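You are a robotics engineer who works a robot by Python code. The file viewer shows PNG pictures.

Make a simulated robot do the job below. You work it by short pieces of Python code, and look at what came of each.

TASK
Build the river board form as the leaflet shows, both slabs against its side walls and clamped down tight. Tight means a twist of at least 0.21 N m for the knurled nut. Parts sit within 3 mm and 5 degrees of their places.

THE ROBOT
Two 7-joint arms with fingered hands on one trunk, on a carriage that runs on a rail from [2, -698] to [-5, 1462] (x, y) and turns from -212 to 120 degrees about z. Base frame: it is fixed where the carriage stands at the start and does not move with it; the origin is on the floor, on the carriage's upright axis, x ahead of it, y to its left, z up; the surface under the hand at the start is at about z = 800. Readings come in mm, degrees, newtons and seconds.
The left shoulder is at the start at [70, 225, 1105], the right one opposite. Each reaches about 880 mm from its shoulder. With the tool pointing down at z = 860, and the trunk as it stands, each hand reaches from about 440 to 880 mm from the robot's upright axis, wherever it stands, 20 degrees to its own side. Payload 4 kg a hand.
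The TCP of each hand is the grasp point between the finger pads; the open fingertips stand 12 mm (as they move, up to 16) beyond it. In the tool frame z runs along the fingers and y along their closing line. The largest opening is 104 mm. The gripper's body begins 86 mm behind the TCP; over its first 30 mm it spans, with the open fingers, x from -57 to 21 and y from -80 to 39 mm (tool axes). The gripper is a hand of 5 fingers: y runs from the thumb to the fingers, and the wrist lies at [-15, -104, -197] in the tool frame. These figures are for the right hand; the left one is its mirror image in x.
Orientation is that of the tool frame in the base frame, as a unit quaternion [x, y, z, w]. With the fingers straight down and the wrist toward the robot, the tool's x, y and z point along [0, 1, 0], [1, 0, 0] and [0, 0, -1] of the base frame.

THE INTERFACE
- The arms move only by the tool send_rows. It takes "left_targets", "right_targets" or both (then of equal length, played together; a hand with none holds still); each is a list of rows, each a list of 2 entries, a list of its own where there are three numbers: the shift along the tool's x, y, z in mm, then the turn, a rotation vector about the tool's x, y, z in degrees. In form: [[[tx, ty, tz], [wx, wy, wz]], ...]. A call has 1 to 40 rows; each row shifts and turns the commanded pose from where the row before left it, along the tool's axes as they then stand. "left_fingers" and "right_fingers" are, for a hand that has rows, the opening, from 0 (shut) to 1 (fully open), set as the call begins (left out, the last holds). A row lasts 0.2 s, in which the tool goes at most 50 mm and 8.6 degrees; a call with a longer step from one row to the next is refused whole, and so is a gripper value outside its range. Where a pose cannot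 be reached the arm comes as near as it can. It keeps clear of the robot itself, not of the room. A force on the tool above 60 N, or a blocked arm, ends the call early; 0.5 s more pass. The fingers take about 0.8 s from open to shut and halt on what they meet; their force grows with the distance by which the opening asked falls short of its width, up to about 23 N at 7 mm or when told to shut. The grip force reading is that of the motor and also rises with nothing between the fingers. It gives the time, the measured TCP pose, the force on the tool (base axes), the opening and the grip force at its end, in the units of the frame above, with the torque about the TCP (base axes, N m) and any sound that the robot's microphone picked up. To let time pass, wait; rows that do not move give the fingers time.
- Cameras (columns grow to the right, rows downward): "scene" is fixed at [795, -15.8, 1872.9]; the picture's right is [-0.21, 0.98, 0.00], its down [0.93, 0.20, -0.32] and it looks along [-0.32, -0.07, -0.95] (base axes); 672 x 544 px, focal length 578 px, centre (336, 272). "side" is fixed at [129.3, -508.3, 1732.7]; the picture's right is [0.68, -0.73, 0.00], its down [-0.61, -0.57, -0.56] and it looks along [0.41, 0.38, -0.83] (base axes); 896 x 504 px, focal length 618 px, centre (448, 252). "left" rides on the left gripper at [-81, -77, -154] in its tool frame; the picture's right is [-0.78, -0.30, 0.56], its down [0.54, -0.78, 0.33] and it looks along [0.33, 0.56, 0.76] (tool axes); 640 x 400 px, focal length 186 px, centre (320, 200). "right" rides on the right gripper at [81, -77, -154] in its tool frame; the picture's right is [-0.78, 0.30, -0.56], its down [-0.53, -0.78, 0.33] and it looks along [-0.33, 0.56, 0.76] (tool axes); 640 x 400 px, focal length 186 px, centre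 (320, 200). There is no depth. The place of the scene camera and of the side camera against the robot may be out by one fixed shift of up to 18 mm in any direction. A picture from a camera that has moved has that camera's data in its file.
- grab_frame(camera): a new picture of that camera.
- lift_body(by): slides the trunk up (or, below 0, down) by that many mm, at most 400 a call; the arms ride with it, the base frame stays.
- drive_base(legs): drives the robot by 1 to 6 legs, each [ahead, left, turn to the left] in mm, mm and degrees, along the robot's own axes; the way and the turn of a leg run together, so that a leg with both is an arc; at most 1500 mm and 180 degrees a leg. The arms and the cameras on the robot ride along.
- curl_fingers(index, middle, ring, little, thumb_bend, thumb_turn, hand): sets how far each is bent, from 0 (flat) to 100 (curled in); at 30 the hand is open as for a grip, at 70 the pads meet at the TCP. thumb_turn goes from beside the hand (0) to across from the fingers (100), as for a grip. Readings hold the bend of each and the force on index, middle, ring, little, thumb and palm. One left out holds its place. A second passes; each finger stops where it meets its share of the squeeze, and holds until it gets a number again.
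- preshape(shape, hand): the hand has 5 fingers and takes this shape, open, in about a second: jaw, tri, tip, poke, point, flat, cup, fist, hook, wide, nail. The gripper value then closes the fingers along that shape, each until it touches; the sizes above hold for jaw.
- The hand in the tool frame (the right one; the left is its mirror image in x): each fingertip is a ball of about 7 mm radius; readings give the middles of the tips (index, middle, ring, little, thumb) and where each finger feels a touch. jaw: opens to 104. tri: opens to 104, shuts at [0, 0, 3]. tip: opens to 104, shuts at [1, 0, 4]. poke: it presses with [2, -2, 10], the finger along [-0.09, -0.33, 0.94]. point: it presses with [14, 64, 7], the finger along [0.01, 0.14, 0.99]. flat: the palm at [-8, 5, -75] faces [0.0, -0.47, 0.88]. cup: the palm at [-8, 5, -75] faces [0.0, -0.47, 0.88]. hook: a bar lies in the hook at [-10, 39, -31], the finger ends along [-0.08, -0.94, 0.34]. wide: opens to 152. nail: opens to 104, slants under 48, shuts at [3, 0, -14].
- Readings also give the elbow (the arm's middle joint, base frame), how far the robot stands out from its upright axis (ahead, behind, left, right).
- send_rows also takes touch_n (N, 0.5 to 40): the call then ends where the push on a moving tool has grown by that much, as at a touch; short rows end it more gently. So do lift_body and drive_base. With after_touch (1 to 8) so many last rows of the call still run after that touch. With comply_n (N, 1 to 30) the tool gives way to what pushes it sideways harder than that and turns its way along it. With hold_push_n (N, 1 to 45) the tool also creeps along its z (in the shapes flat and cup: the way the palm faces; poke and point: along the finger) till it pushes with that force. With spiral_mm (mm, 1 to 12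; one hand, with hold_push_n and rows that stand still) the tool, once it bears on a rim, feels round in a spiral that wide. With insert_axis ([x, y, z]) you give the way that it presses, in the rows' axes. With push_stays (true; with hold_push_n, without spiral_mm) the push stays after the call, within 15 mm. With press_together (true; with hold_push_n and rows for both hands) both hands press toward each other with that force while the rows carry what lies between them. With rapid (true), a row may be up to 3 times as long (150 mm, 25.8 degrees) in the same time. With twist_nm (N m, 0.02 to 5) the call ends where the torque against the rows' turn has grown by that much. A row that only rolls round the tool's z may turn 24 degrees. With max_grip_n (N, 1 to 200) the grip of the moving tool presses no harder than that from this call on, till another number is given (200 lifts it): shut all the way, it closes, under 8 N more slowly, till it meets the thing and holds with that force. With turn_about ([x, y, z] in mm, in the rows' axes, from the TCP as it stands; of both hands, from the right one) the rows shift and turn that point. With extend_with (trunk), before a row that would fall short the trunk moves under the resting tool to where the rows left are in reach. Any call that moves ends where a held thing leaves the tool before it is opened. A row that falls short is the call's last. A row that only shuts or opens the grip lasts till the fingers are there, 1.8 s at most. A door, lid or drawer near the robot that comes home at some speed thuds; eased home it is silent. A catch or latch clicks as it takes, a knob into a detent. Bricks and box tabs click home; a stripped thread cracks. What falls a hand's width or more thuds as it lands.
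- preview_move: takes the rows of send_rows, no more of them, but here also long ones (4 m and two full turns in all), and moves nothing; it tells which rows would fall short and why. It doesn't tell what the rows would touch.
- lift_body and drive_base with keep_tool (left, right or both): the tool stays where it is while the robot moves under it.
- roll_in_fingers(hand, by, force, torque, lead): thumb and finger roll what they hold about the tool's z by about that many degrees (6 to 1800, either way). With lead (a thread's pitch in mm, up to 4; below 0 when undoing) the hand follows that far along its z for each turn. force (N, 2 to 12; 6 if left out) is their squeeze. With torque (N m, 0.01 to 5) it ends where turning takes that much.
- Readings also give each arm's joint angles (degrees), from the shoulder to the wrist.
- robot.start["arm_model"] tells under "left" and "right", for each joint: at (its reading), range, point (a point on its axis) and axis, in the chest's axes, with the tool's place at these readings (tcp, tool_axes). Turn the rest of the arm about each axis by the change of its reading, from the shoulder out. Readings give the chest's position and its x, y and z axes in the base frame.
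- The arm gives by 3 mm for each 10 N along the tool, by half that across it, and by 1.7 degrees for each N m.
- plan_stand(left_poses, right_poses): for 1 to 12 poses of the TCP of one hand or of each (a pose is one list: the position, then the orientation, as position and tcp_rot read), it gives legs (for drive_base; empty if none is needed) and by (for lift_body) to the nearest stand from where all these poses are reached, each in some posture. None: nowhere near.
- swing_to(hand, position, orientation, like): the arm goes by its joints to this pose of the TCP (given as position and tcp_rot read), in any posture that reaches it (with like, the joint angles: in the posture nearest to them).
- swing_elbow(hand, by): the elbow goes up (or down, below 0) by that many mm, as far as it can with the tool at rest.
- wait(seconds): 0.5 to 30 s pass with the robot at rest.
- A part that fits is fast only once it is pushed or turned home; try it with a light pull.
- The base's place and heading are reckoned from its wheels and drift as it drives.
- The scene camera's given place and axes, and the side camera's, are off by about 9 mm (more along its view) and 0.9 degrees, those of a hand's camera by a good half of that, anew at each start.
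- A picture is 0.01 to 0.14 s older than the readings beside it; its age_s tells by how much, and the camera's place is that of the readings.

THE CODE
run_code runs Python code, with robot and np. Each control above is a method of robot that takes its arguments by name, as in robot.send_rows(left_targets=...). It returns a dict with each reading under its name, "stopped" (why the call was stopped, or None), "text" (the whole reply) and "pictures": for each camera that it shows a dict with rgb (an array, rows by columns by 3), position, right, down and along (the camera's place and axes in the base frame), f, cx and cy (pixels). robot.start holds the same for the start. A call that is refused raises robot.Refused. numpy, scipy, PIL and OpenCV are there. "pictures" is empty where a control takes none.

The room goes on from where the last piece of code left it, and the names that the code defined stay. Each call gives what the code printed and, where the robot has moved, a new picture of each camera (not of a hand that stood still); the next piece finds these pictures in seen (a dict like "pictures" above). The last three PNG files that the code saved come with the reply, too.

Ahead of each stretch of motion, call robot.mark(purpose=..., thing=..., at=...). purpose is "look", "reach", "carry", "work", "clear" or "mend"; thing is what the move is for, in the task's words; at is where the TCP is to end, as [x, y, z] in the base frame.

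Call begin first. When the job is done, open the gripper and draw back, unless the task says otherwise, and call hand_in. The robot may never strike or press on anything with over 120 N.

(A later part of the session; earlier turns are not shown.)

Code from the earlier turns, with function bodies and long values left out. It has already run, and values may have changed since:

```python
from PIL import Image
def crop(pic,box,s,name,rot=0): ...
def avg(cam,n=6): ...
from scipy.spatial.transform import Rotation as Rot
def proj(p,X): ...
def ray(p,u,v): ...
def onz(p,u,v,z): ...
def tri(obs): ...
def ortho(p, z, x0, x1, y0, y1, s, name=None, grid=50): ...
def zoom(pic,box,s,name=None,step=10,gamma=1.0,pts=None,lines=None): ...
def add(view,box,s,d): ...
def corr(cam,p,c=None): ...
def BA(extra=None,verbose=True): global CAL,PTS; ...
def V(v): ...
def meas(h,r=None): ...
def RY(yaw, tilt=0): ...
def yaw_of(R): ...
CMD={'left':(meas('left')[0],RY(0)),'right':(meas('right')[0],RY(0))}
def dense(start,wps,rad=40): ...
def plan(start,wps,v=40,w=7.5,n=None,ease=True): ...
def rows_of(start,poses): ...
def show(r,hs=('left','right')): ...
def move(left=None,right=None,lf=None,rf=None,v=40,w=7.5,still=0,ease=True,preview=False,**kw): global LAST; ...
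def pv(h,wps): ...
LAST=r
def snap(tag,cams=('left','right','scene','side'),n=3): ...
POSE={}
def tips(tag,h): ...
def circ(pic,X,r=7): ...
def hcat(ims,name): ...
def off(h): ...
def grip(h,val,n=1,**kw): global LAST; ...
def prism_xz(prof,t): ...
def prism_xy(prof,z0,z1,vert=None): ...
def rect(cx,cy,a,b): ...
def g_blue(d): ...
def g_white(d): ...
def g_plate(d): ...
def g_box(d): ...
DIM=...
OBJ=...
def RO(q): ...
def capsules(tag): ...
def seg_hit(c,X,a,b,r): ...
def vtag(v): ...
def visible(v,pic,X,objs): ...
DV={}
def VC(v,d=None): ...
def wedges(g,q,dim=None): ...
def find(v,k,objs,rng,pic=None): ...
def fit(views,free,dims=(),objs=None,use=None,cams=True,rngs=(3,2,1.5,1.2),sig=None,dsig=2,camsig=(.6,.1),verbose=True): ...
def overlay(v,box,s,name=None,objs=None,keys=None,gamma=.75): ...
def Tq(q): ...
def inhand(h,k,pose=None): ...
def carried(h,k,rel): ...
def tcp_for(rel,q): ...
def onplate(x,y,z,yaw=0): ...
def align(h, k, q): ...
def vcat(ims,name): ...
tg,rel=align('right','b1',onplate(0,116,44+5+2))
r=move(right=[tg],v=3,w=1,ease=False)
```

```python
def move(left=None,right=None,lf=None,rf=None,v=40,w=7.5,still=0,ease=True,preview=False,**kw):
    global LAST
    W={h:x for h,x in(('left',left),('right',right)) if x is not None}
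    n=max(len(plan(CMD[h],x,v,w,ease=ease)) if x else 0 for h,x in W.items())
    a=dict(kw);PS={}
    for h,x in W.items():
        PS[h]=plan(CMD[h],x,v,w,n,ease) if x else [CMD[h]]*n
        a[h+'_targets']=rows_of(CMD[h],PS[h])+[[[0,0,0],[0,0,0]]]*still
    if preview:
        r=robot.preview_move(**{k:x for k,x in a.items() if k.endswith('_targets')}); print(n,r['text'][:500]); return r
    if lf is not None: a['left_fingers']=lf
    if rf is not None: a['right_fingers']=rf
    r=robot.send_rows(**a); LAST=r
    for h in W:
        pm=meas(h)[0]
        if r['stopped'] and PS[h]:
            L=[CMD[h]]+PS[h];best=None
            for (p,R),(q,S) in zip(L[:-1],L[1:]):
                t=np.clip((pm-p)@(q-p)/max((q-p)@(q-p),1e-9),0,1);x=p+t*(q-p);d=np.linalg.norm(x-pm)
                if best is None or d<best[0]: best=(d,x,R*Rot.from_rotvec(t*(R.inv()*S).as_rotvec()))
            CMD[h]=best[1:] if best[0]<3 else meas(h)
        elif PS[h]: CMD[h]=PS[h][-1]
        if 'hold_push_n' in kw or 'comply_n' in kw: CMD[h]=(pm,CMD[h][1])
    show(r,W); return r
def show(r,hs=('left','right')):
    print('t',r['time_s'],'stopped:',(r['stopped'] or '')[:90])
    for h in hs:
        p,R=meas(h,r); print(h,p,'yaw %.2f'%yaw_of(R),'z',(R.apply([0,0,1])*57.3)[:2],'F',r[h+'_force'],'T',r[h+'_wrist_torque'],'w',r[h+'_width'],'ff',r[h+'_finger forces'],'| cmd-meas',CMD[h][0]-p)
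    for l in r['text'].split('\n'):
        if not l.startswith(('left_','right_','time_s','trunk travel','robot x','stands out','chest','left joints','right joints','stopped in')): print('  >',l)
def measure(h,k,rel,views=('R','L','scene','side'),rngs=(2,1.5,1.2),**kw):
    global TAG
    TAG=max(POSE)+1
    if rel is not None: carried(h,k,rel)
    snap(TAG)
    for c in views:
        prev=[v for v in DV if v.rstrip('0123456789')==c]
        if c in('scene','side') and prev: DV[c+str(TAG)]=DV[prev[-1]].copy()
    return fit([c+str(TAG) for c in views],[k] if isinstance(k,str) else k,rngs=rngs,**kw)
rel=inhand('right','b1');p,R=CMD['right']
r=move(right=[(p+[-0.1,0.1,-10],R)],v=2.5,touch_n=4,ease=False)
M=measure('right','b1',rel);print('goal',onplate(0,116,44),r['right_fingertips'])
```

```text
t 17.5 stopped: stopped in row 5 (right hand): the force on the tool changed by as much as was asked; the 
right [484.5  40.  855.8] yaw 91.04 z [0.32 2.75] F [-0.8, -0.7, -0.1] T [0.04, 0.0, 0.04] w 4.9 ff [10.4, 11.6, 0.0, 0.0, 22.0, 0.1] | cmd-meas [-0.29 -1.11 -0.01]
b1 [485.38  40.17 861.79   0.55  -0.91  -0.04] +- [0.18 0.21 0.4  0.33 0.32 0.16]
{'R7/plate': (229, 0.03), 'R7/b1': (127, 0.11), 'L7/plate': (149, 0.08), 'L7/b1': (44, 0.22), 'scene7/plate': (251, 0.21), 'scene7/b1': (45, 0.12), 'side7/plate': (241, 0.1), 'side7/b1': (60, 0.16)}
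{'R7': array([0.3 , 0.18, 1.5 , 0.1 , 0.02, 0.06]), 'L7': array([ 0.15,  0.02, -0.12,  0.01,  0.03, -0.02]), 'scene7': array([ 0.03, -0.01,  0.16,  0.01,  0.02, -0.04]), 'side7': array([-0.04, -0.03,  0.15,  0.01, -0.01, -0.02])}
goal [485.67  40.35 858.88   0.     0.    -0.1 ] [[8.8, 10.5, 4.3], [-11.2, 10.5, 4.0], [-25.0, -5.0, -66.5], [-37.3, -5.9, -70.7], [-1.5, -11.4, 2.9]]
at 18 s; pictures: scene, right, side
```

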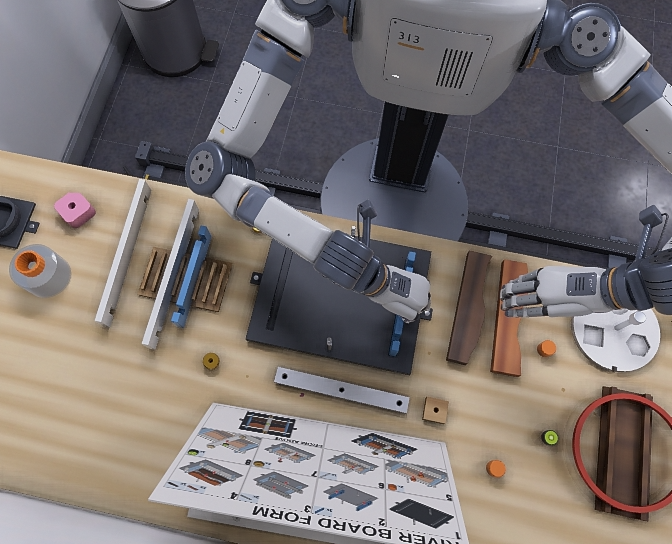

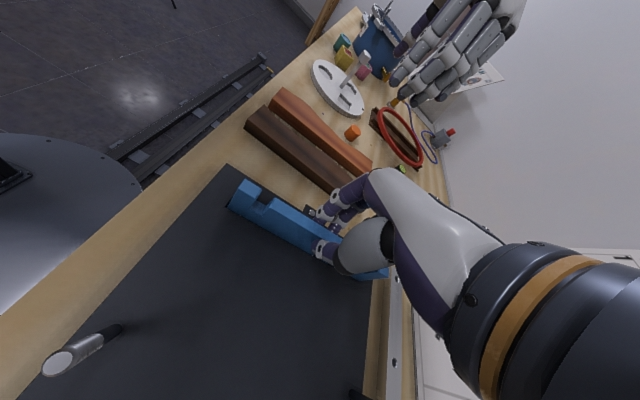

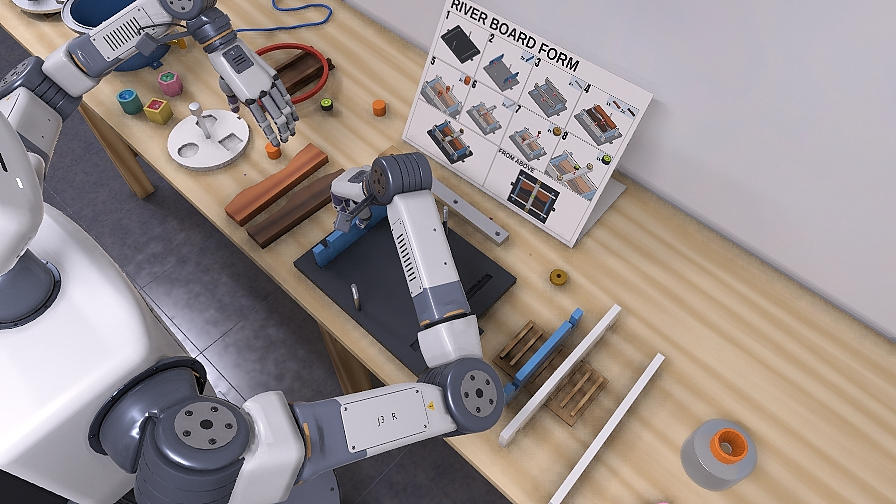

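```python
rel=inhand('right','b1');p,R=CMD['right']
r=move(right=[(p+[-1.2,-0.4,0],R,.3),(p+[-1.0,-0.4,-6],R)],v=1.5,touch_n=5,ease=False)
M=measure('right','b1',rel);print('goal',onplate(0,116,44),r['right_fingertips'])
```

```text
t 19.1 stopped: stopped in row 5 (right hand): the force on the tool changed by as much as was asked; the 
right [483.3  37.9 854.2] yaw 90.70 z [0.55 3.1 ] F [0.0, 0.7, 0.7] T [0.03, -0.02, -0.09] w 5.0 ff [12.7, 11.2, 0.1, 0.0, 23.4, 0.0] | cmd-meas [-0.23  0.59 -0.01]
b1 [484.72  39.7  860.04   1.7    0.19  -0.01] +- [0.18 0.23 0.48 0.36 0.39 0.18]
{'R8/plate': (140, 0.12), 'R8/b1': (122, 0.11), 'L8/plate': (148, 0.08), 'L8/b1': (31, 0.21), 'scene8/plate': (255, 0.19), 'scene8/b1': (33, 0.13), 'side8/plate': (232, 0.1), 'side8/b1': (48, 0.25)}
{'R8': array([0.17, 0.64, 2.12, 0.02, 0.04, 0.16]), 'L8': array([ 0.15,  0.03, -0.11,  0.01,  0.03, -0.02]), 'scene8': array([ 0.04, -0.02,  0.2 ,  0.01,  0.02, -0.03]), 'side8': array([-0.04, -0.03,  0.13,  0.01, -0.01, -0.02])}
goal [485.67  40.35 858.88   0.     0.    -0.1 ] [[9.9, 10.5, 4.1], [-11.2, 10.5, 4.0], [-25.0, -5.0, -66.5], [-37.3, -5.9, -70.7], [-1.5, -11.4, 2.9]]
at 19 s; pictures: scene, side
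```

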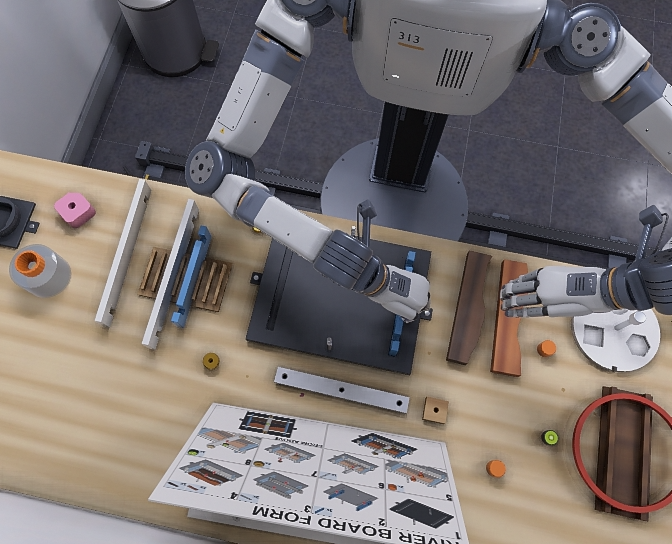

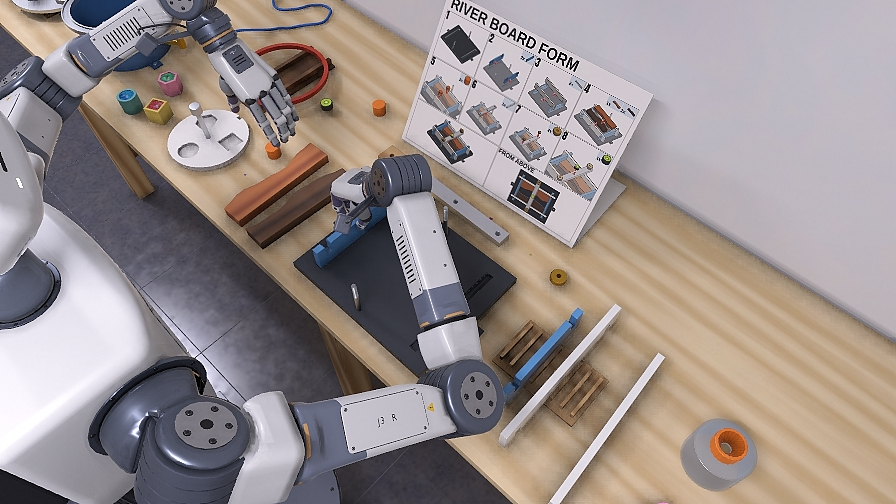

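```python
def release(h,val,wps,v=40,w=7.5,pre=2,other=None,**kw):
    global LAST
    ps=plan(CMD[h],wps,v,w);a={h+'_targets':[[[0,0,0],[0,0,0]]]*pre+rows_of(CMD[h],ps),h+'_fingers':val}
    if other:
        o='left' if h=='right' else 'right';po=plan(CMD[o],other[0],v,w,n=len(ps)+pre);a[o+'_targets']=rows_of(CMD[o],po)
        if other[1] is not None:a[o+'_fingers']=other[1]
    r=robot.send_rows(**a,**kw);LAST=r;CMD[h]=ps[-1] if not r['stopped'] else meas(h)
    if other: CMD[o]=po[-1] if not r['stopped'] else meas(o)
    show(r,[h]+([o] if other else []));return r
robot.mark(purpose='clear',thing='first blue end wall',at=[484,39,900])
p,R=CMD['right']
robot.mark(purpose='reach',thing='second blue end wall',at=[515,-356,872])
r=release('right',0.2,[(p+[0,0,62],R,35),([515,-355.5,925],RY(90),40),([515,-355.5,872],RY(90))])
OBJ['b1'][1]=onplate(0,116,44.5)
M=measure('right',['b1','b2'],None,rngs=(3,2,1.2));print('goal',onplate(0,116,44),r['right_fingertips'])
```

```text
t 23.6 stopped: 
right [ 515.4 -357.2  870.1] yaw 90.23 z [0.23 0.  ] F [0.3, -0.7, -0.1] T [0.04, 0.01, -0.01] w 19.9 ff [0.0, 0.1, 0.1, 0.0, 0.0, 0.1] | cmd-meas [-0.4  1.7  1.9]
b1 [485.02  40.05 860.02   1.61  -0.09  -0.17] +- [0.22 0.17 0.22 0.39 0.2  0.15]
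b2 [ 515.   -355.85  855.41   -0.1    -0.27   -0.03] +- [0.22 0.16 0.39 0.28 0.26 0.11]
{'R9/plate': (305, 0.1), 'R9/b1': (96, 0.12), 'R9/b2': (116, 0.1), 'L9/plate': (184, 0.08), 'L9/b1': (56, 0.21), 'L9/b2': (62, 0.23), 'scene9/plate': (368, 0.18), 'scene9/b1': (58, 0.12), 'scene9/b2': (93, 0.15), 'side9/plate': (470, 0.11), 'side9/b1': (161, 0.06), 'side9/b2': (101, 0.09)}
{'R9': array([-0.58, -0.19, -0.33,  0.08, -0.04,  0.01]), 'L9': array([ 0.19,  0.06, -0.12,  0.01,  0.03, -0.02]), 'scene9': array([-0.01, -0.  ,  0.08,  0.01,  0.02,  0.01]), 'side9': array([-0.09, -0.12,  0.32,  0.01, -0.01, -0.03])}
goal [485.67  40.35 858.88   0.     0.    -0.1 ] [[9.0, 16.9, 4.2], [-8.9, 16.8, 4.0], [-24.8, -7.2, -54.8], [-36.1, -8.2, -62.3], [0.8, -19.2, 2.8]]
at 24 s; pictures: scene, right, side
```

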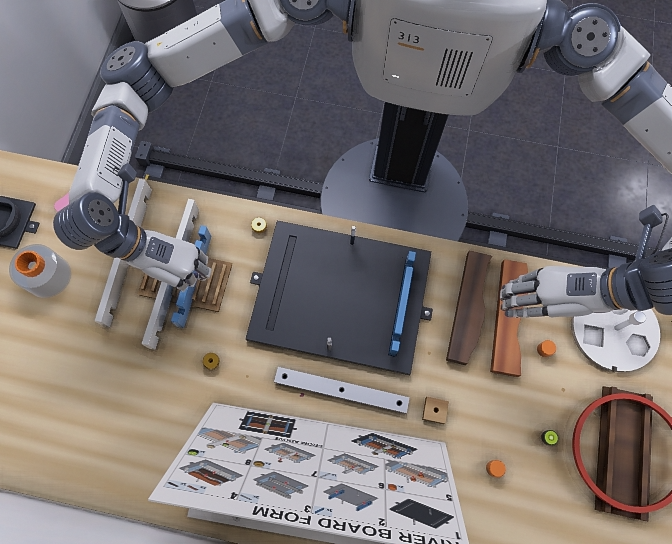

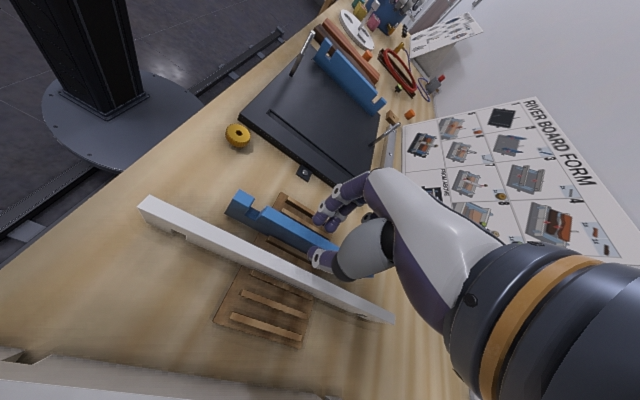

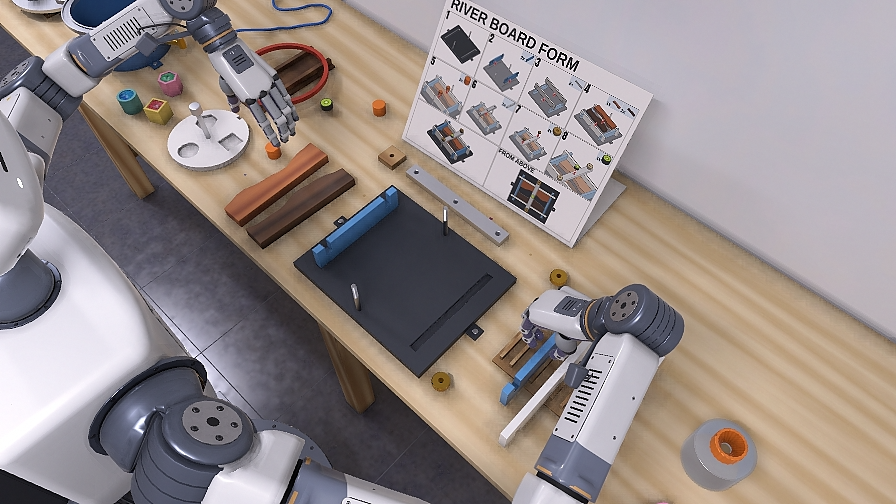

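```python
hcat([overlay('scene9',(375,240,435,370),10,keys=['b1']),overlay('side9',(300,175,410,275),9,keys=['b1'])],'a.png')
hcat([zoom(V('R9'),(300,25,395,125),9,gamma=.6),zoom(V('L9'),(275,100,370,200),9,gamma=.6)],'b.png')
```

```text
at 24 s; pictures: a.png, b.png
```

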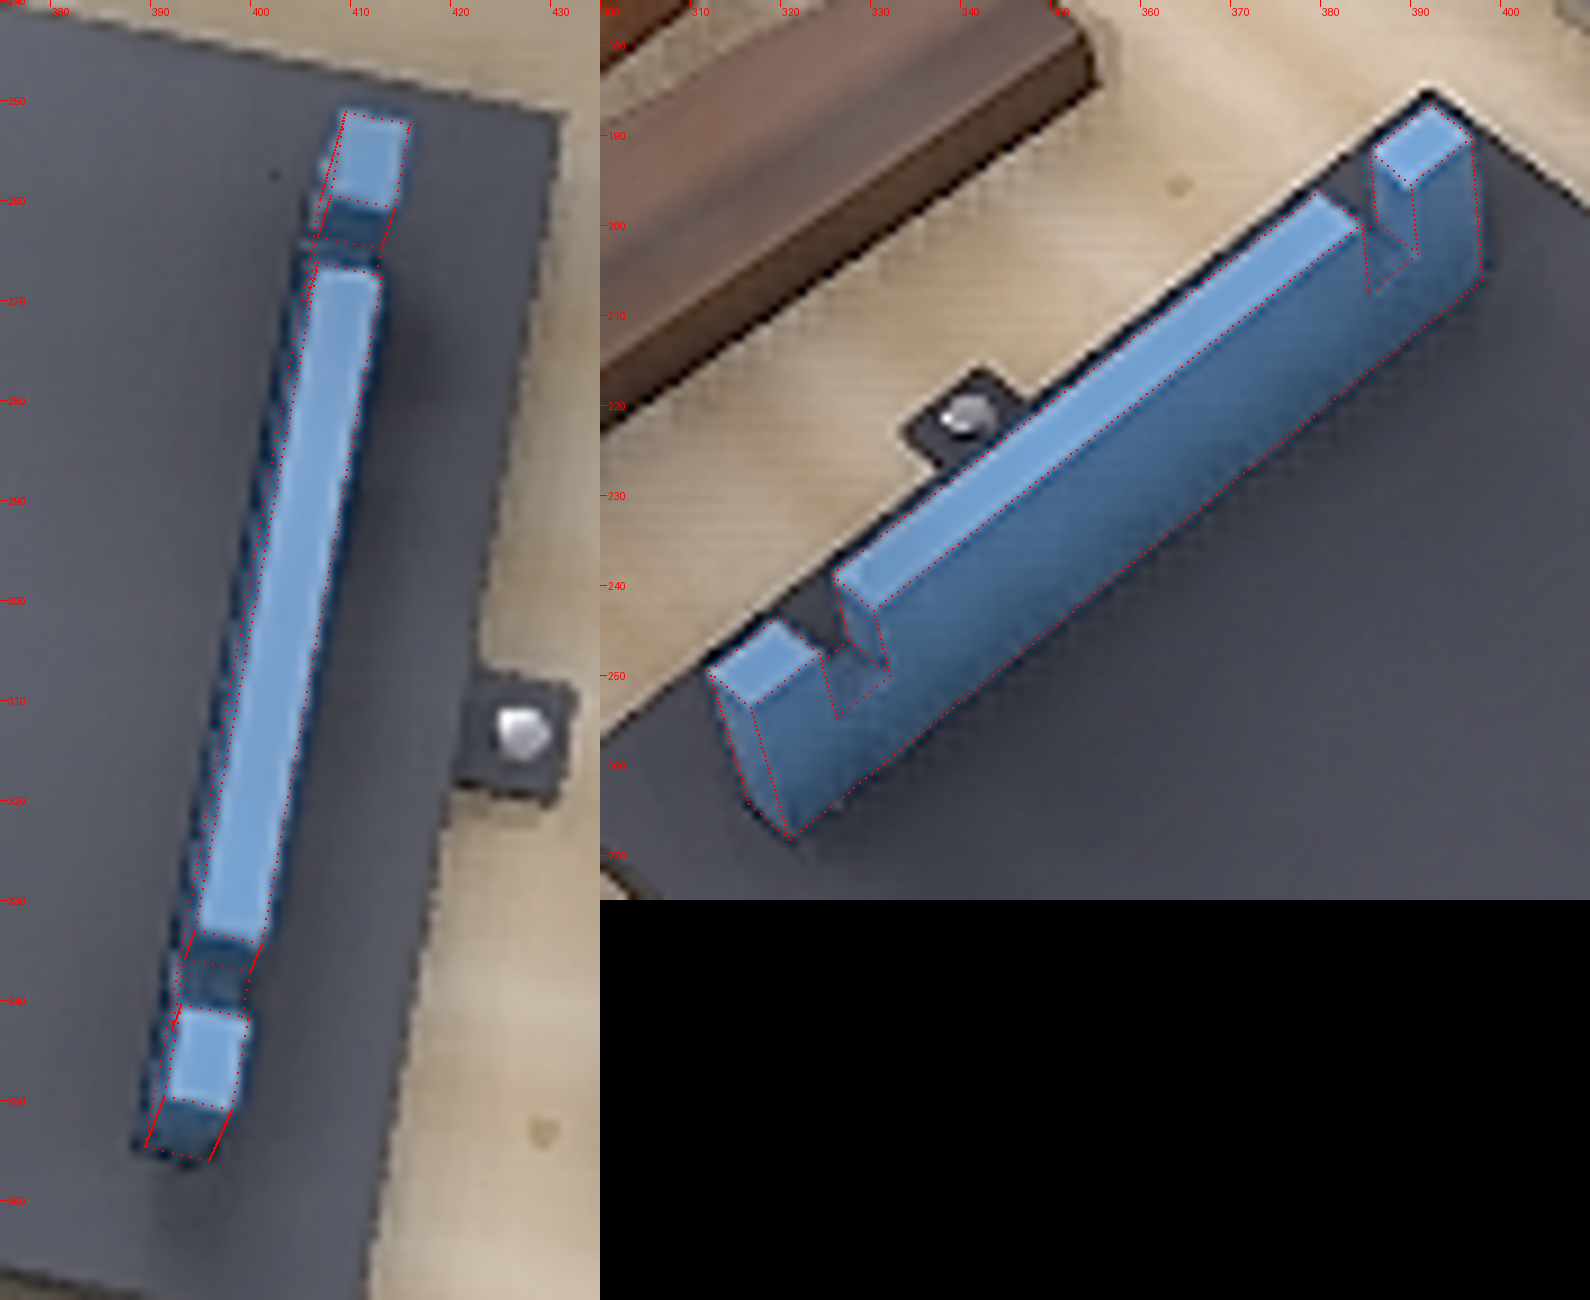

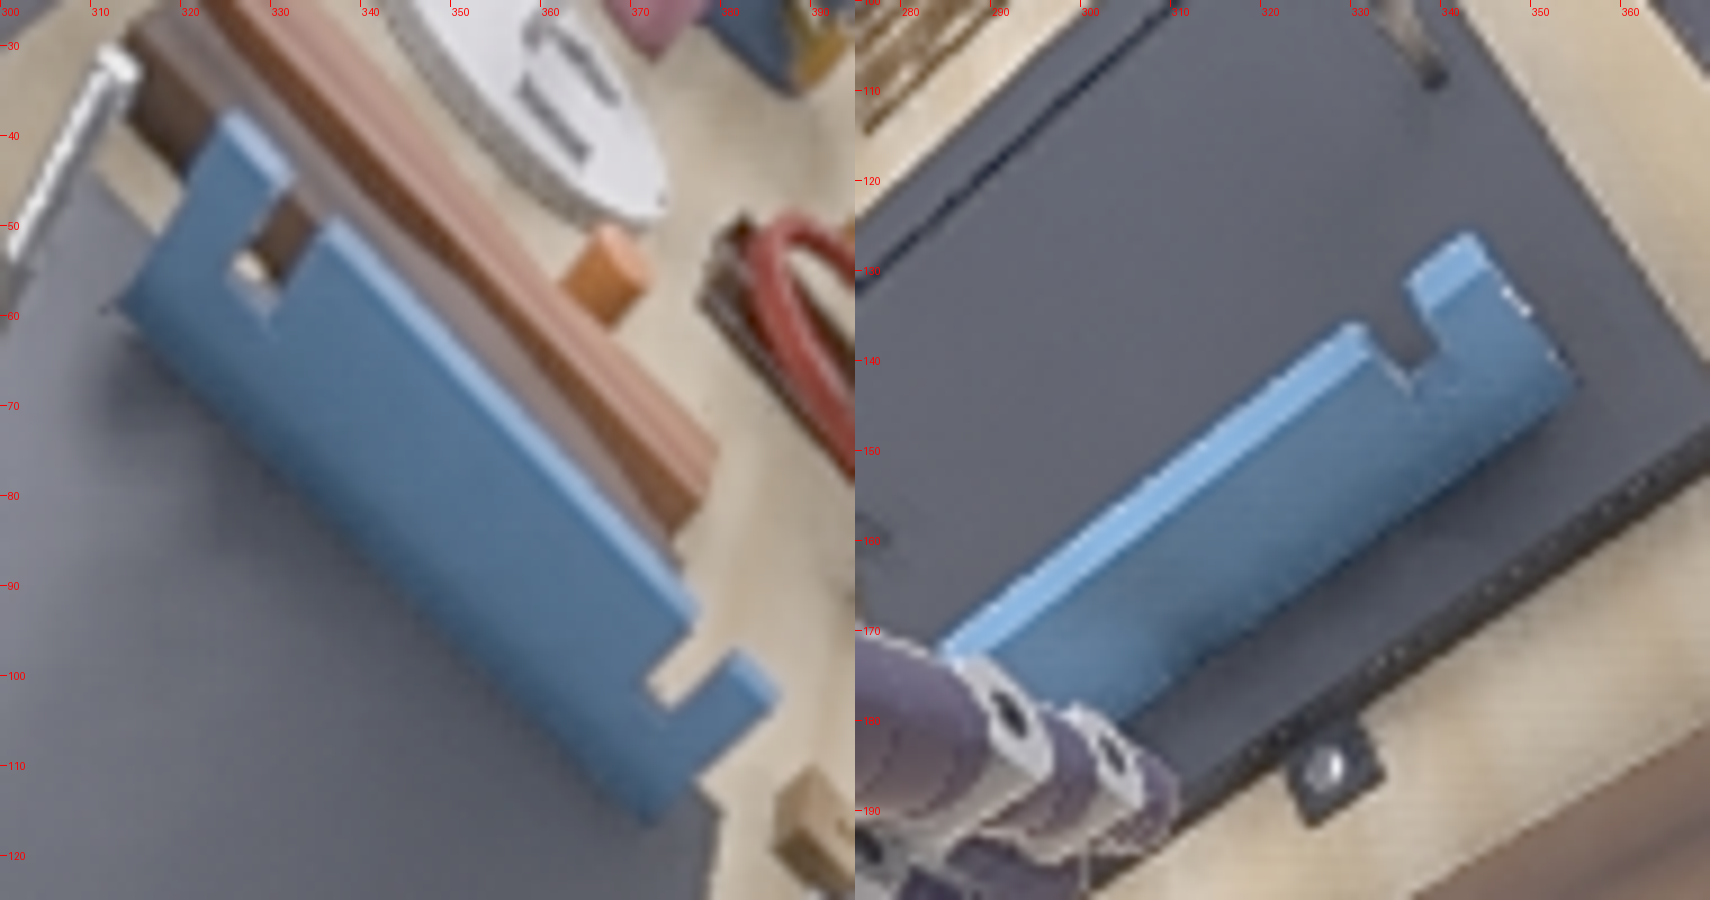

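```python
DIM['plate'][4:]=[191.2,13.2,4];DIM['blue'][2]=48.8;DIM['white'][2]=44.6
OBJ['b1'][1][3:5]=0
r=move(right=[([514.8,-354.8,862],RY(89.9),3),([514.8,-354.8,848],RY(89.9))],v=10,touch_n=4)
assert not r['stopped']
r=grip('right',0.0)
rel=inhand('right','b2')
robot.mark(purpose='carry',thing='second blue end wall',at=[485,-192,864])
r=move(right=[([514.8,-354.8,905],RY(90),35),([485.3,-191.7,905],RY(92),35),([485.3,-191.7,865],RY(92))],v=35)
M=measure('right','b2',rel,rngs=(5,3,2,1.2));print('goal',onplate(0,-116,45),r['right_fingertips'])
overlay('R%d'%TAG,(190,130,420,320),6,'a.png',keys=['plate','b2','b1']);
```

```text
t 25.1 stopped: 
right [ 514.1 -356.3  847.6] yaw 89.66 z [0. 0.] F [-0.1, -0.1, 0.7] T [-0.03, 0.0, -0.01] w 19.9 ff [0.0, 0.0, 0.1, 0.1, 0.0, 0.0] | cmd-meas [0.7 1.5 0.4]
t 26.4 stopped: 
right [ 514.1 -356.3  847.6] yaw 89.66 z [ 0.11 -0.  ] F [-0.8, 0.7, 0.7] T [-0.01, -0.03, -0.01] w 5.1 ff [10.9, 10.7, 0.0, 0.0, 21.7, 0.1] | cmd-meas [0.7 1.5 0.4]
[[9.9, 8.2, 4.1], [-8.1, 9.8, 4.3], [-24.0, -7.2, -60.0], [-35.7, -7.5, -65.5], [0.6, -11.8, 3.1]]
t 28.7 stopped: 
right [ 484.1 -192.3  863.5] yaw 91.95 z [ 0.   -0.11] F [0.4, -0.1, -1.9] T [0.01, 0.01, -0.03] w 5.6 ff [11.3, 10.0, 0.1, 0.0, 21.2, 0.1] | cmd-meas [1.2 0.6 1.5]
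b2 [ 485.39 -191.87  870.77   -1.74    0.72    1.79] +- [0.17 0.21 0.38 0.25 0.28 0.15]
{'R10/plate': (266, 0.16), 'R10/b2': (125, 0.19), 'L10/plate': (143, 0.09), 'L10/b2': (83, 0.17), 'scene10/plate': (324, 0.25), 'scene10/b2': (63, 0.25), 'side10/plate': (292, 0.07), 'side10/b2': (59, 0.21)}
{'R10': array([-0.32, -0.46,  1.  ,  0.07,  0.01,  0.03]), 'L10': array([ 0.08, -0.08, -0.13,  0.02,  0.04, -0.03]), 'scene10': array([-0.  , -0.02,  0.05,  0.01,  0.02,  0.02]), 'side10': array([-0.31, -0.2 ,  0.38,  0.  , -0.  ,  0.02])}
goal [ 485.28 -191.65  859.88    0.      0.     -0.1 ] [[7.3, 10.2, 3.5], [-9.4, 8.7, 3.7], [-25.8, -4.6, -66.1], [-36.8, -6.0, -70.4], [-0.1, -10.5, 3.1]]
at 29 s; pictures: scene, right, side, a.png
```

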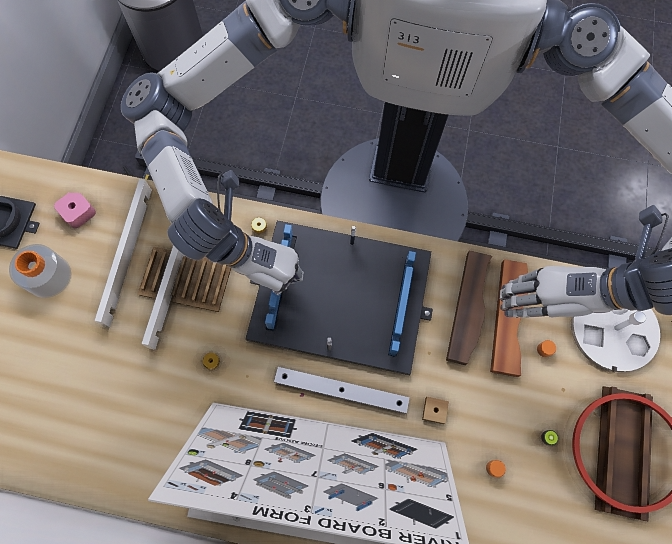

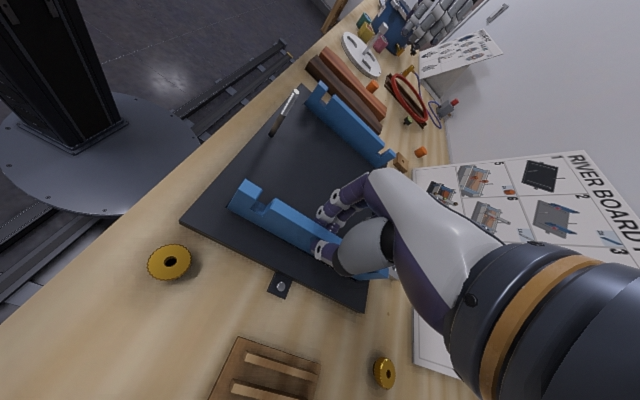

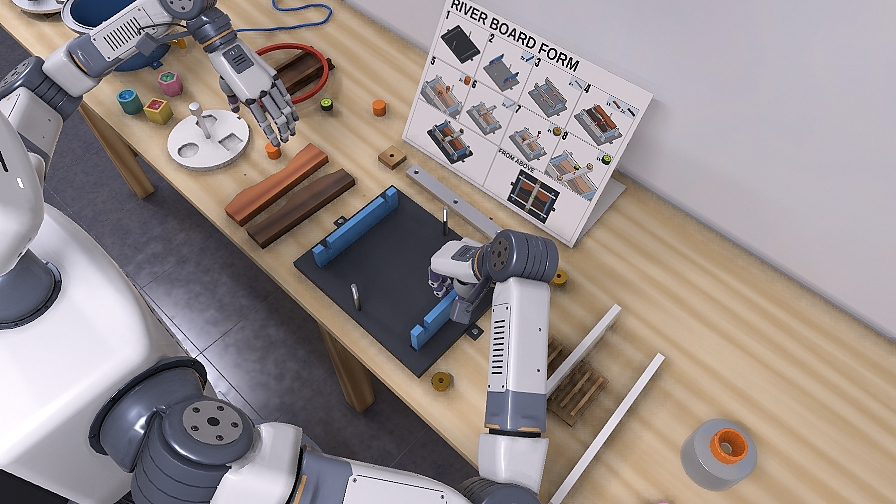

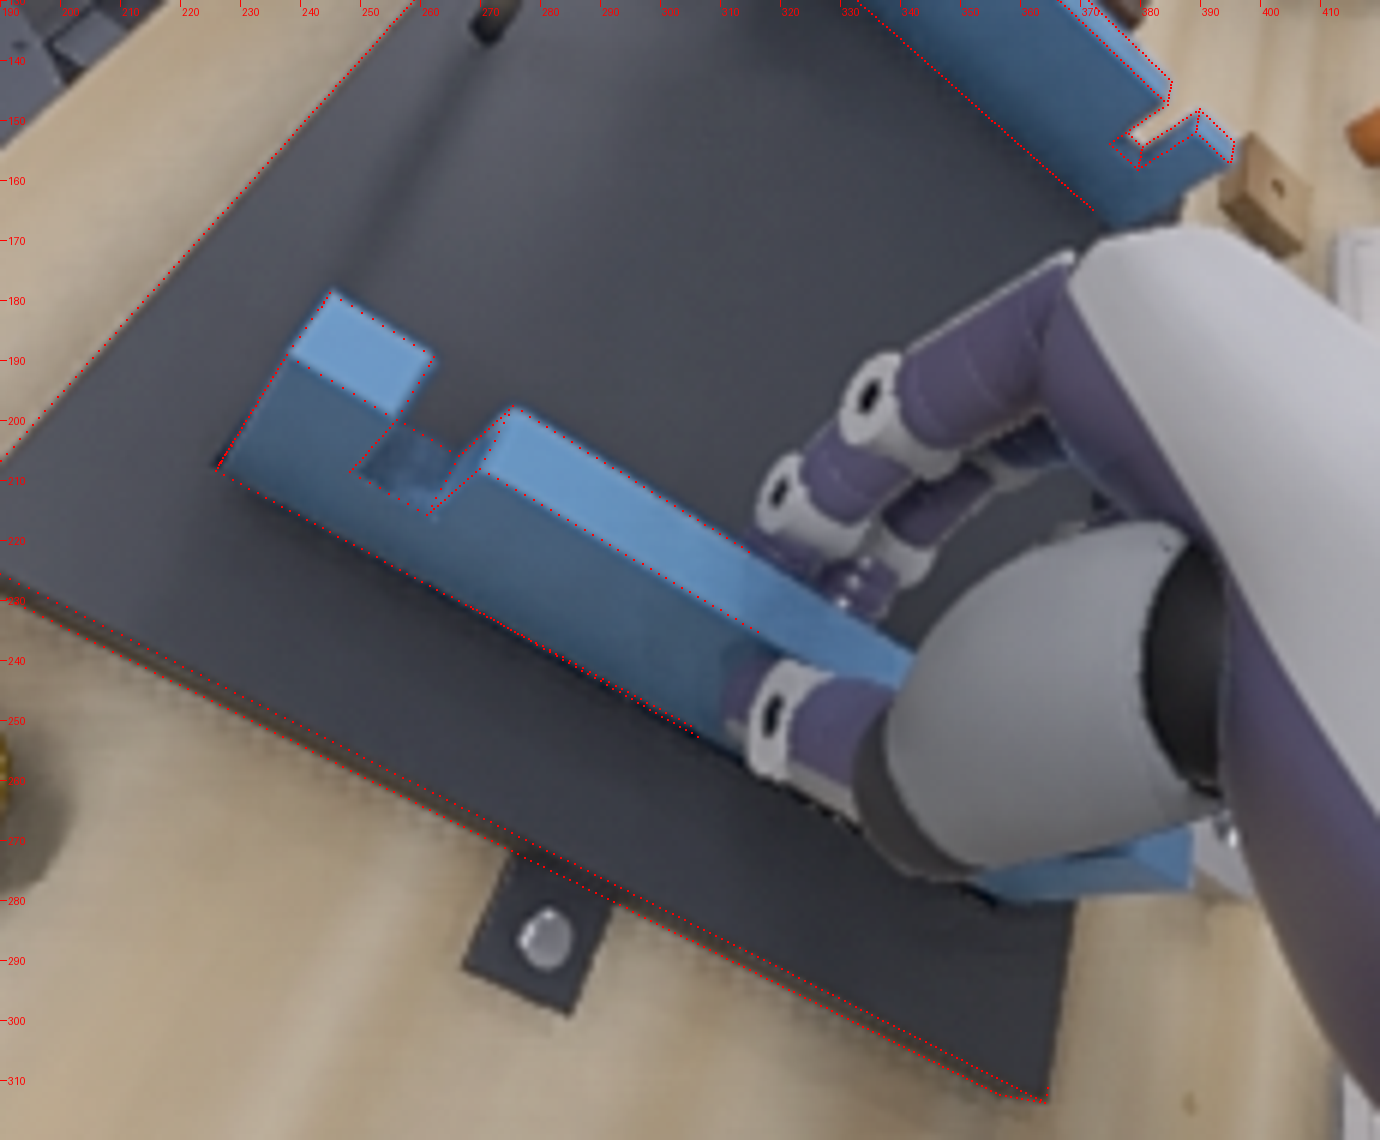

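```python
DIM['plate'][3]=116
tg,rel=align('right','b2',onplate(-0.2,-116,45+4+2))
r=move(right=[tg],v=3,w=1.5,ease=False)
M=measure('right','b2',rel);print('goal',onplate(0,-116,45),r['right_fingertips'])
```

```text
t 29.4 stopped: 
right [ 484.1 -191.6  858.6] yaw 90.24 z [0.68 1.72] F [-0.1, -0.6, -0.7] T [0.02, 0.0, 0.0] w 5.5 ff [11.4, 9.9, 0.1, 0.1, 21.3, 0.1] | cmd-meas [0.97 0.38 1.48]
b2 [ 484.83 -188.71  866.86   -2.44   -4.44    1.61] +- [0.34 0.36 0.47 0.66 0.37 0.28]
{'R11/plate': (292, 0.12), 'R11/b2': (38, 0.48), 'L11/plate': (140, 0.1), 'L11/b2': (68, 0.2), 'scene11/plate': (302, 0.23), 'scene11/b2': (46, 0.31), 'side11/plate': (294, 0.06), 'side11/b2': (28, 0.53)}
{'R11': array([ 0.4 , -0.17,  0.86, -0.02,  0.08, -0.01]), 'L11': array([ 0.13,  0.02, -0.19,  0.01,  0.03, -0.05]), 'scene11': array([ 0.02,  0.01,  0.08,  0.01,  0.02, -0.  ]), 'side11': array([-0.08, -0.07,  0.16,  0.01, -0.01,  0.  ])}
goal [ 485.28 -191.65  859.88    0.      0.     -0.1 ] [[5.7, 10.2, 4.5], [-9.4, 8.7, 3.7], [-25.8, -4.6, -66.1], [-36.8, -6.0, -70.4], [1.0, -11.6, 3.6]]
at 29 s; pictures: scene, right, side
```

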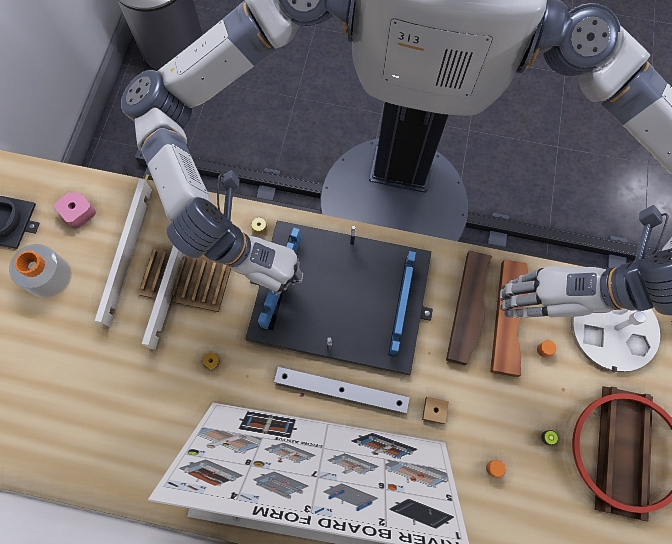

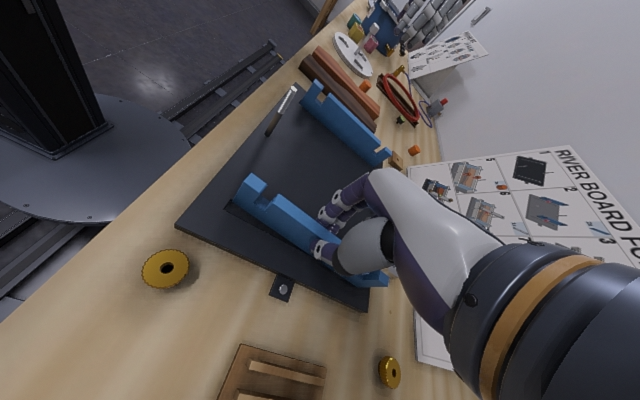

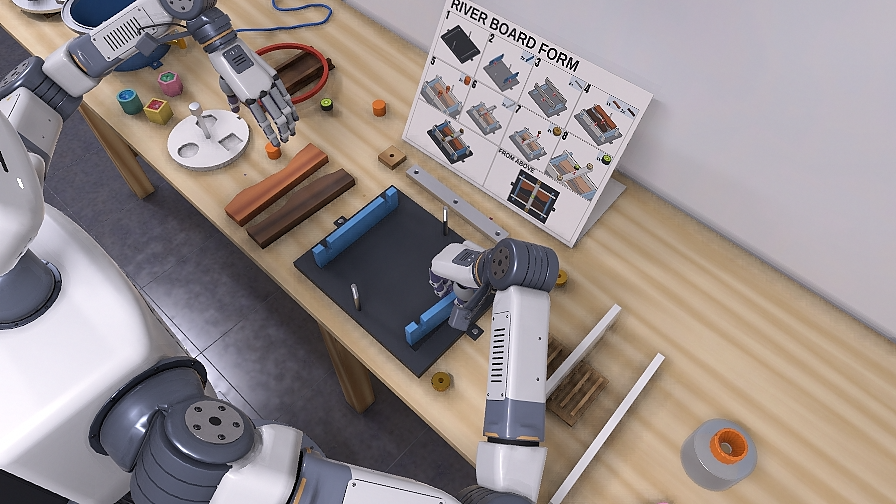

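```python
OBJ['b2'][1]=np.array([485,-191.5,866,0,0,-6.]);[DV.pop(c+'11',None) for c in('R','L')]
M=fit(['R11','L11','scene11','side11'],['b2'],rngs=(5,3,2,1.2))
overlay('R%d'%TAG,(190,130,420,320),6,'a.png',keys=['plate','b2','b1']);
print([l for l in LAST['text'].split('\n') if 'right' in l])
```

```text
b2 [ 485.5  -191.72  865.85    0.79   -0.67   -6.23] +- [0.19 0.2  0.35 0.26 0.24 0.13]
{'R11/plate': (307, 0.12), 'R11/b2': (109, 0.11), 'L11/plate': (135, 0.07), 'L11/b2': (85, 0.13), 'scene11/plate': (309, 0.2), 'scene11/b2': (72, 0.18), 'side11/plate': (301, 0.07), 'side11/b2': (62, 0.1)}
{'R11': array([0.35, 0.04, 1.07, 0.01, 0.07, 0.01]), 'L11': array([ 0.13, -0.01, -0.15,  0.02,  0.03, -0.01]), 'scene11': array([ 0.05, -0.06,  0.13,  0.01,  0.02,  0.03]), 'side11': array([-0.17, -0.17,  0.26,  0.01, -0.01, -0.  ])}
['right_position: [484.1, -191.6, 858.6]', 'right_tcp_rot: [-0.002, 1.0, 0.015, 0.006]', 'right_force: [-0.1, -0.6, -0.7]', 'right_wrist_torque: [0.02, 0.0, 0.0]', 'right_width: 5.5', 'right_finger_force: 23.3', 'right_shape: tri', 'right_bend: [68.0, 69.0, 100.0, 100.0, 67.0, 100.0]', 'right_finger forces: [11.4, 9.9, 0.1, 0.1, 21.3, 0.1]', 'right_fingertips: [[5.7, 10.2, 4.5], [-9.4, 8.7, 3.7], [-25.8, -4.6, -66.1], [-36.8, -6.0, -70.4], [1.0, -11.6, 3.6]]', 'right_touch: [[7.5, 5.7, 3.6], [-8.3, 3.8, 4.2], -, -, [-0.8, -6.2, 3.0]]', 'right_joint angles: [45.9, 49.4, -39.0, 104.0, 95.6, -83.5, -49.1]', 'right_elbow: [243.7, -476.4, 953.3]', "right joints allow a turn about the tool's z of: [190.0, -140.0]"]
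at 29 s; pictures: a.png
```

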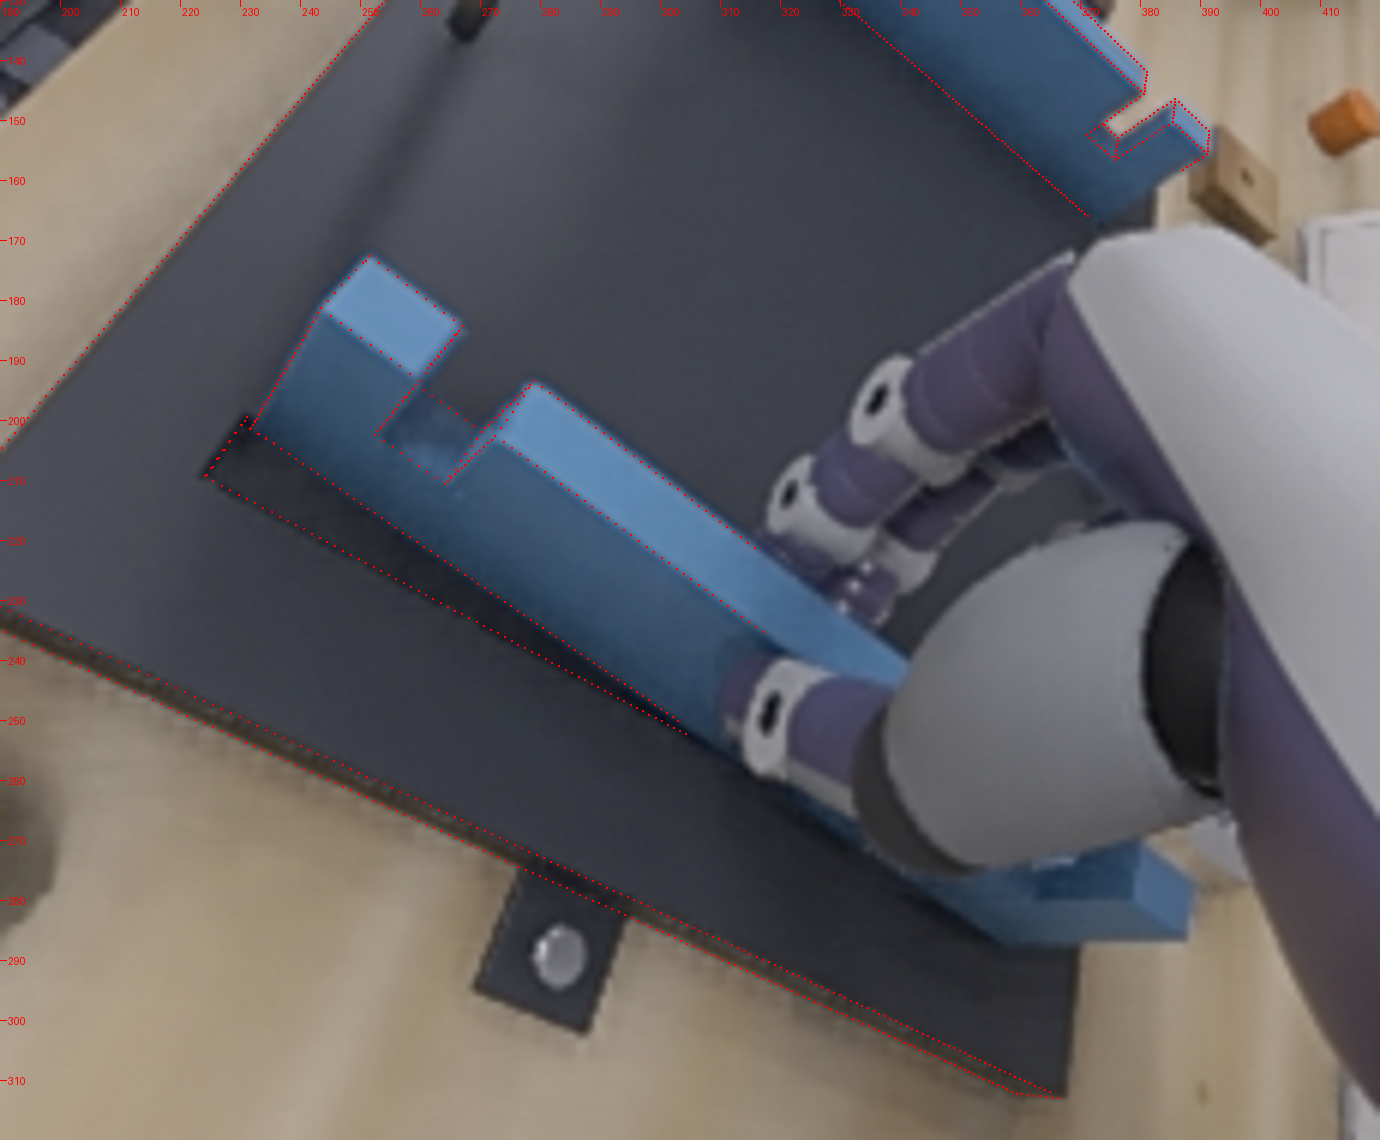

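```python
g=onplate(-0.3,-116,45+4+1.6);g[4]=-0.4
tg,rel=align('right','b2',g)
r=move(right=[tg],v=3,w=2.5,ease=False)
M=measure('right','b2',rel,rngs=(4,3,2,1.2));print('goal',onplate(0,-116,45),r['right_fingertips'])
```

```text
t 30.3 stopped: 
right [ 484.3 -190.9  857.9] yaw 96.08 z [0.18 0.93] F [0.4, -0.2, -0.7] T [0.02, -0.01, 0.01] w 5.0 ff [10.9, 11.4, 0.0, 0.1, 22.3, 0.0] | cmd-meas [ 0.22 -0.5   1.81]
b2 [ 484.88 -191.2   866.29   -0.16   -1.06    1.39] +- [0.19 0.19 0.35 0.27 0.25 0.13]
{'R12/plate': (276, 0.15), 'R12/b2': (107, 0.13), 'L12/plate': (150, 0.1), 'L12/b2': (82, 0.15), 'scene12/plate': (308, 0.22), 'scene12/b2': (67, 0.12), 'side12/plate': (300, 0.08), 'side12/b2': (69, 0.16)}
{'R12': array([-0.25, -0.68,  0.96,  0.01, -0.03,  0.1 ]), 'L12': array([ 0.09, -0.23,  0.02, -0.01,  0.04,  0.01]), 'scene12': array([ 0.07, -0.02,  0.18,  0.01,  0.02,  0.01]), 'side12': array([ 0.01, -0.03,  0.05,  0.01, -0.01, -0.01])}
goal [ 485.28 -191.65  859.88    0.      0.     -0.1 ] [[7.6, 10.0, 3.7], [-9.4, 8.7, 3.7], [-25.8, -4.6, -66.1], [-36.8, -6.0, -70.4], [0.1, -12.2, 2.6]]
at 30 s; pictures: scene, right, side
```

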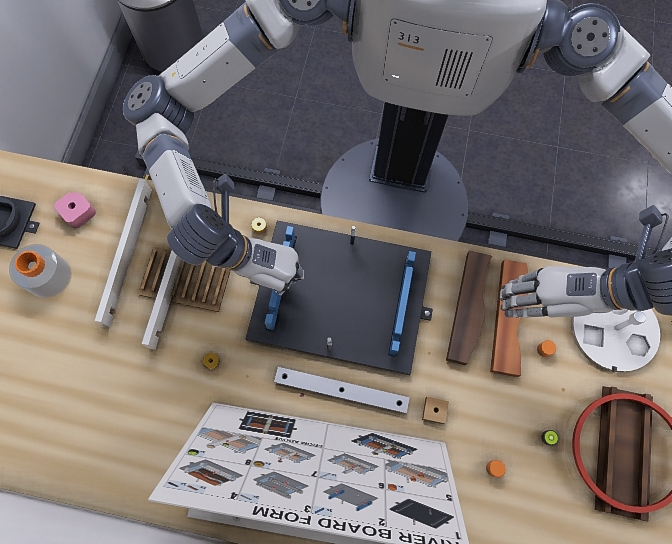

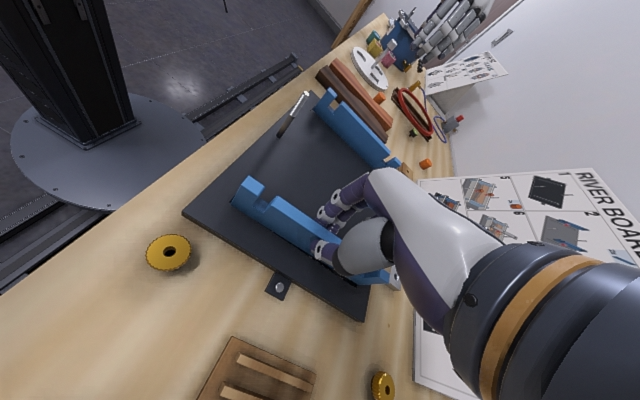

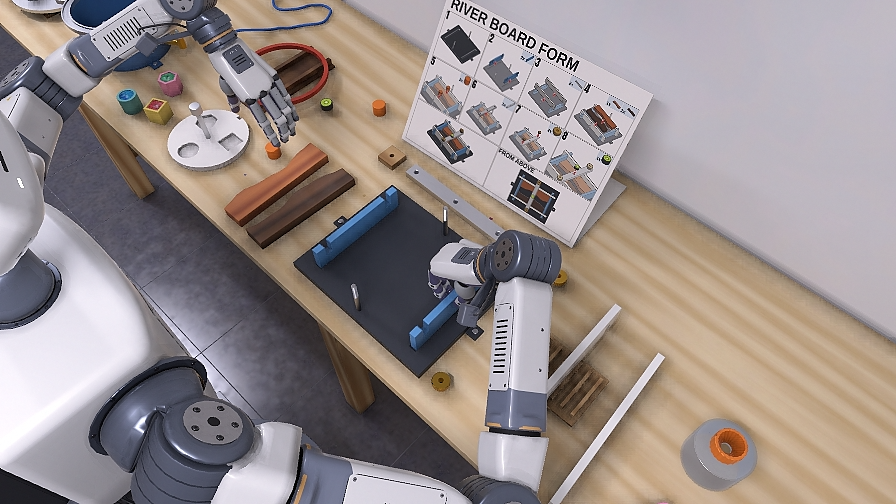

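```python
g=onplate(-0.6,-116,51.4);g[4]=-1.06
tg,rel=align('right','b2',g);p,R=tg
r=move(right=[(p,R,.1),(p+[0,0,-2.6],R,.3),(p+[-0.7,0,-3.4],R,.3),(p+[-0.3,0,-9.5],R)],v=1.5,w=.8,touch_n=5,ease=False)
M=measure('right','b2',rel,rngs=(3,2,1.2));print('goal',onplate(0,-116,45),r['right_fingertips'])
```

```text
t 32.5 stopped: stopped in row 8 (right hand): the force on the tool changed by as much as was asked; the 
right [ 483.2 -191.7  856.6] yaw 95.05 z [0.18 1.04] F [-0.8, 0.3, -0.1] T [0.0, -0.03, -0.02] w 5.0 ff [11.2, 11.9, 0.1, 0.0, 23.2, 0.0] | cmd-meas [ 0.7  -0.11 -0.3 ]
b2 [ 485.07 -190.94  864.53   -1.13   -0.08    3.85] +- [0.17 0.19 0.37 0.32 0.25 0.13]
{'R13/plate': (262, 0.11), 'R13/b2': (123, 0.11), 'L13/plate': (139, 0.08), 'L13/b2': (84, 0.19), 'scene13/plate': (301, 0.2), 'scene13/b2': (63, 0.14), 'side13/plate': (290, 0.06), 'side13/b2': (65, 0.07)}
{'R13': array([ 0.2 , -0.74,  0.8 ,  0.08,  0.03,  0.03]), 'L13': array([ 0.15, -0.03, -0.1 , -0.01,  0.04, -0.02]), 'scene13': array([ 0.03, -0.05,  0.13,  0.01,  0.02,  0.01]), 'side13': array([-0.16, -0.09,  0.21,  0.01, -0.01,  0.01])}
goal [ 485.28 -191.65  859.88    0.      0.     -0.1 ] [[7.6, 10.0, 3.7], [-9.4, 8.7, 3.7], [-25.8, -4.6, -66.1], [-36.8, -6.0, -70.4], [-0.8, -10.9, 2.7]]
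at 32 s; pictures: scene, side
```

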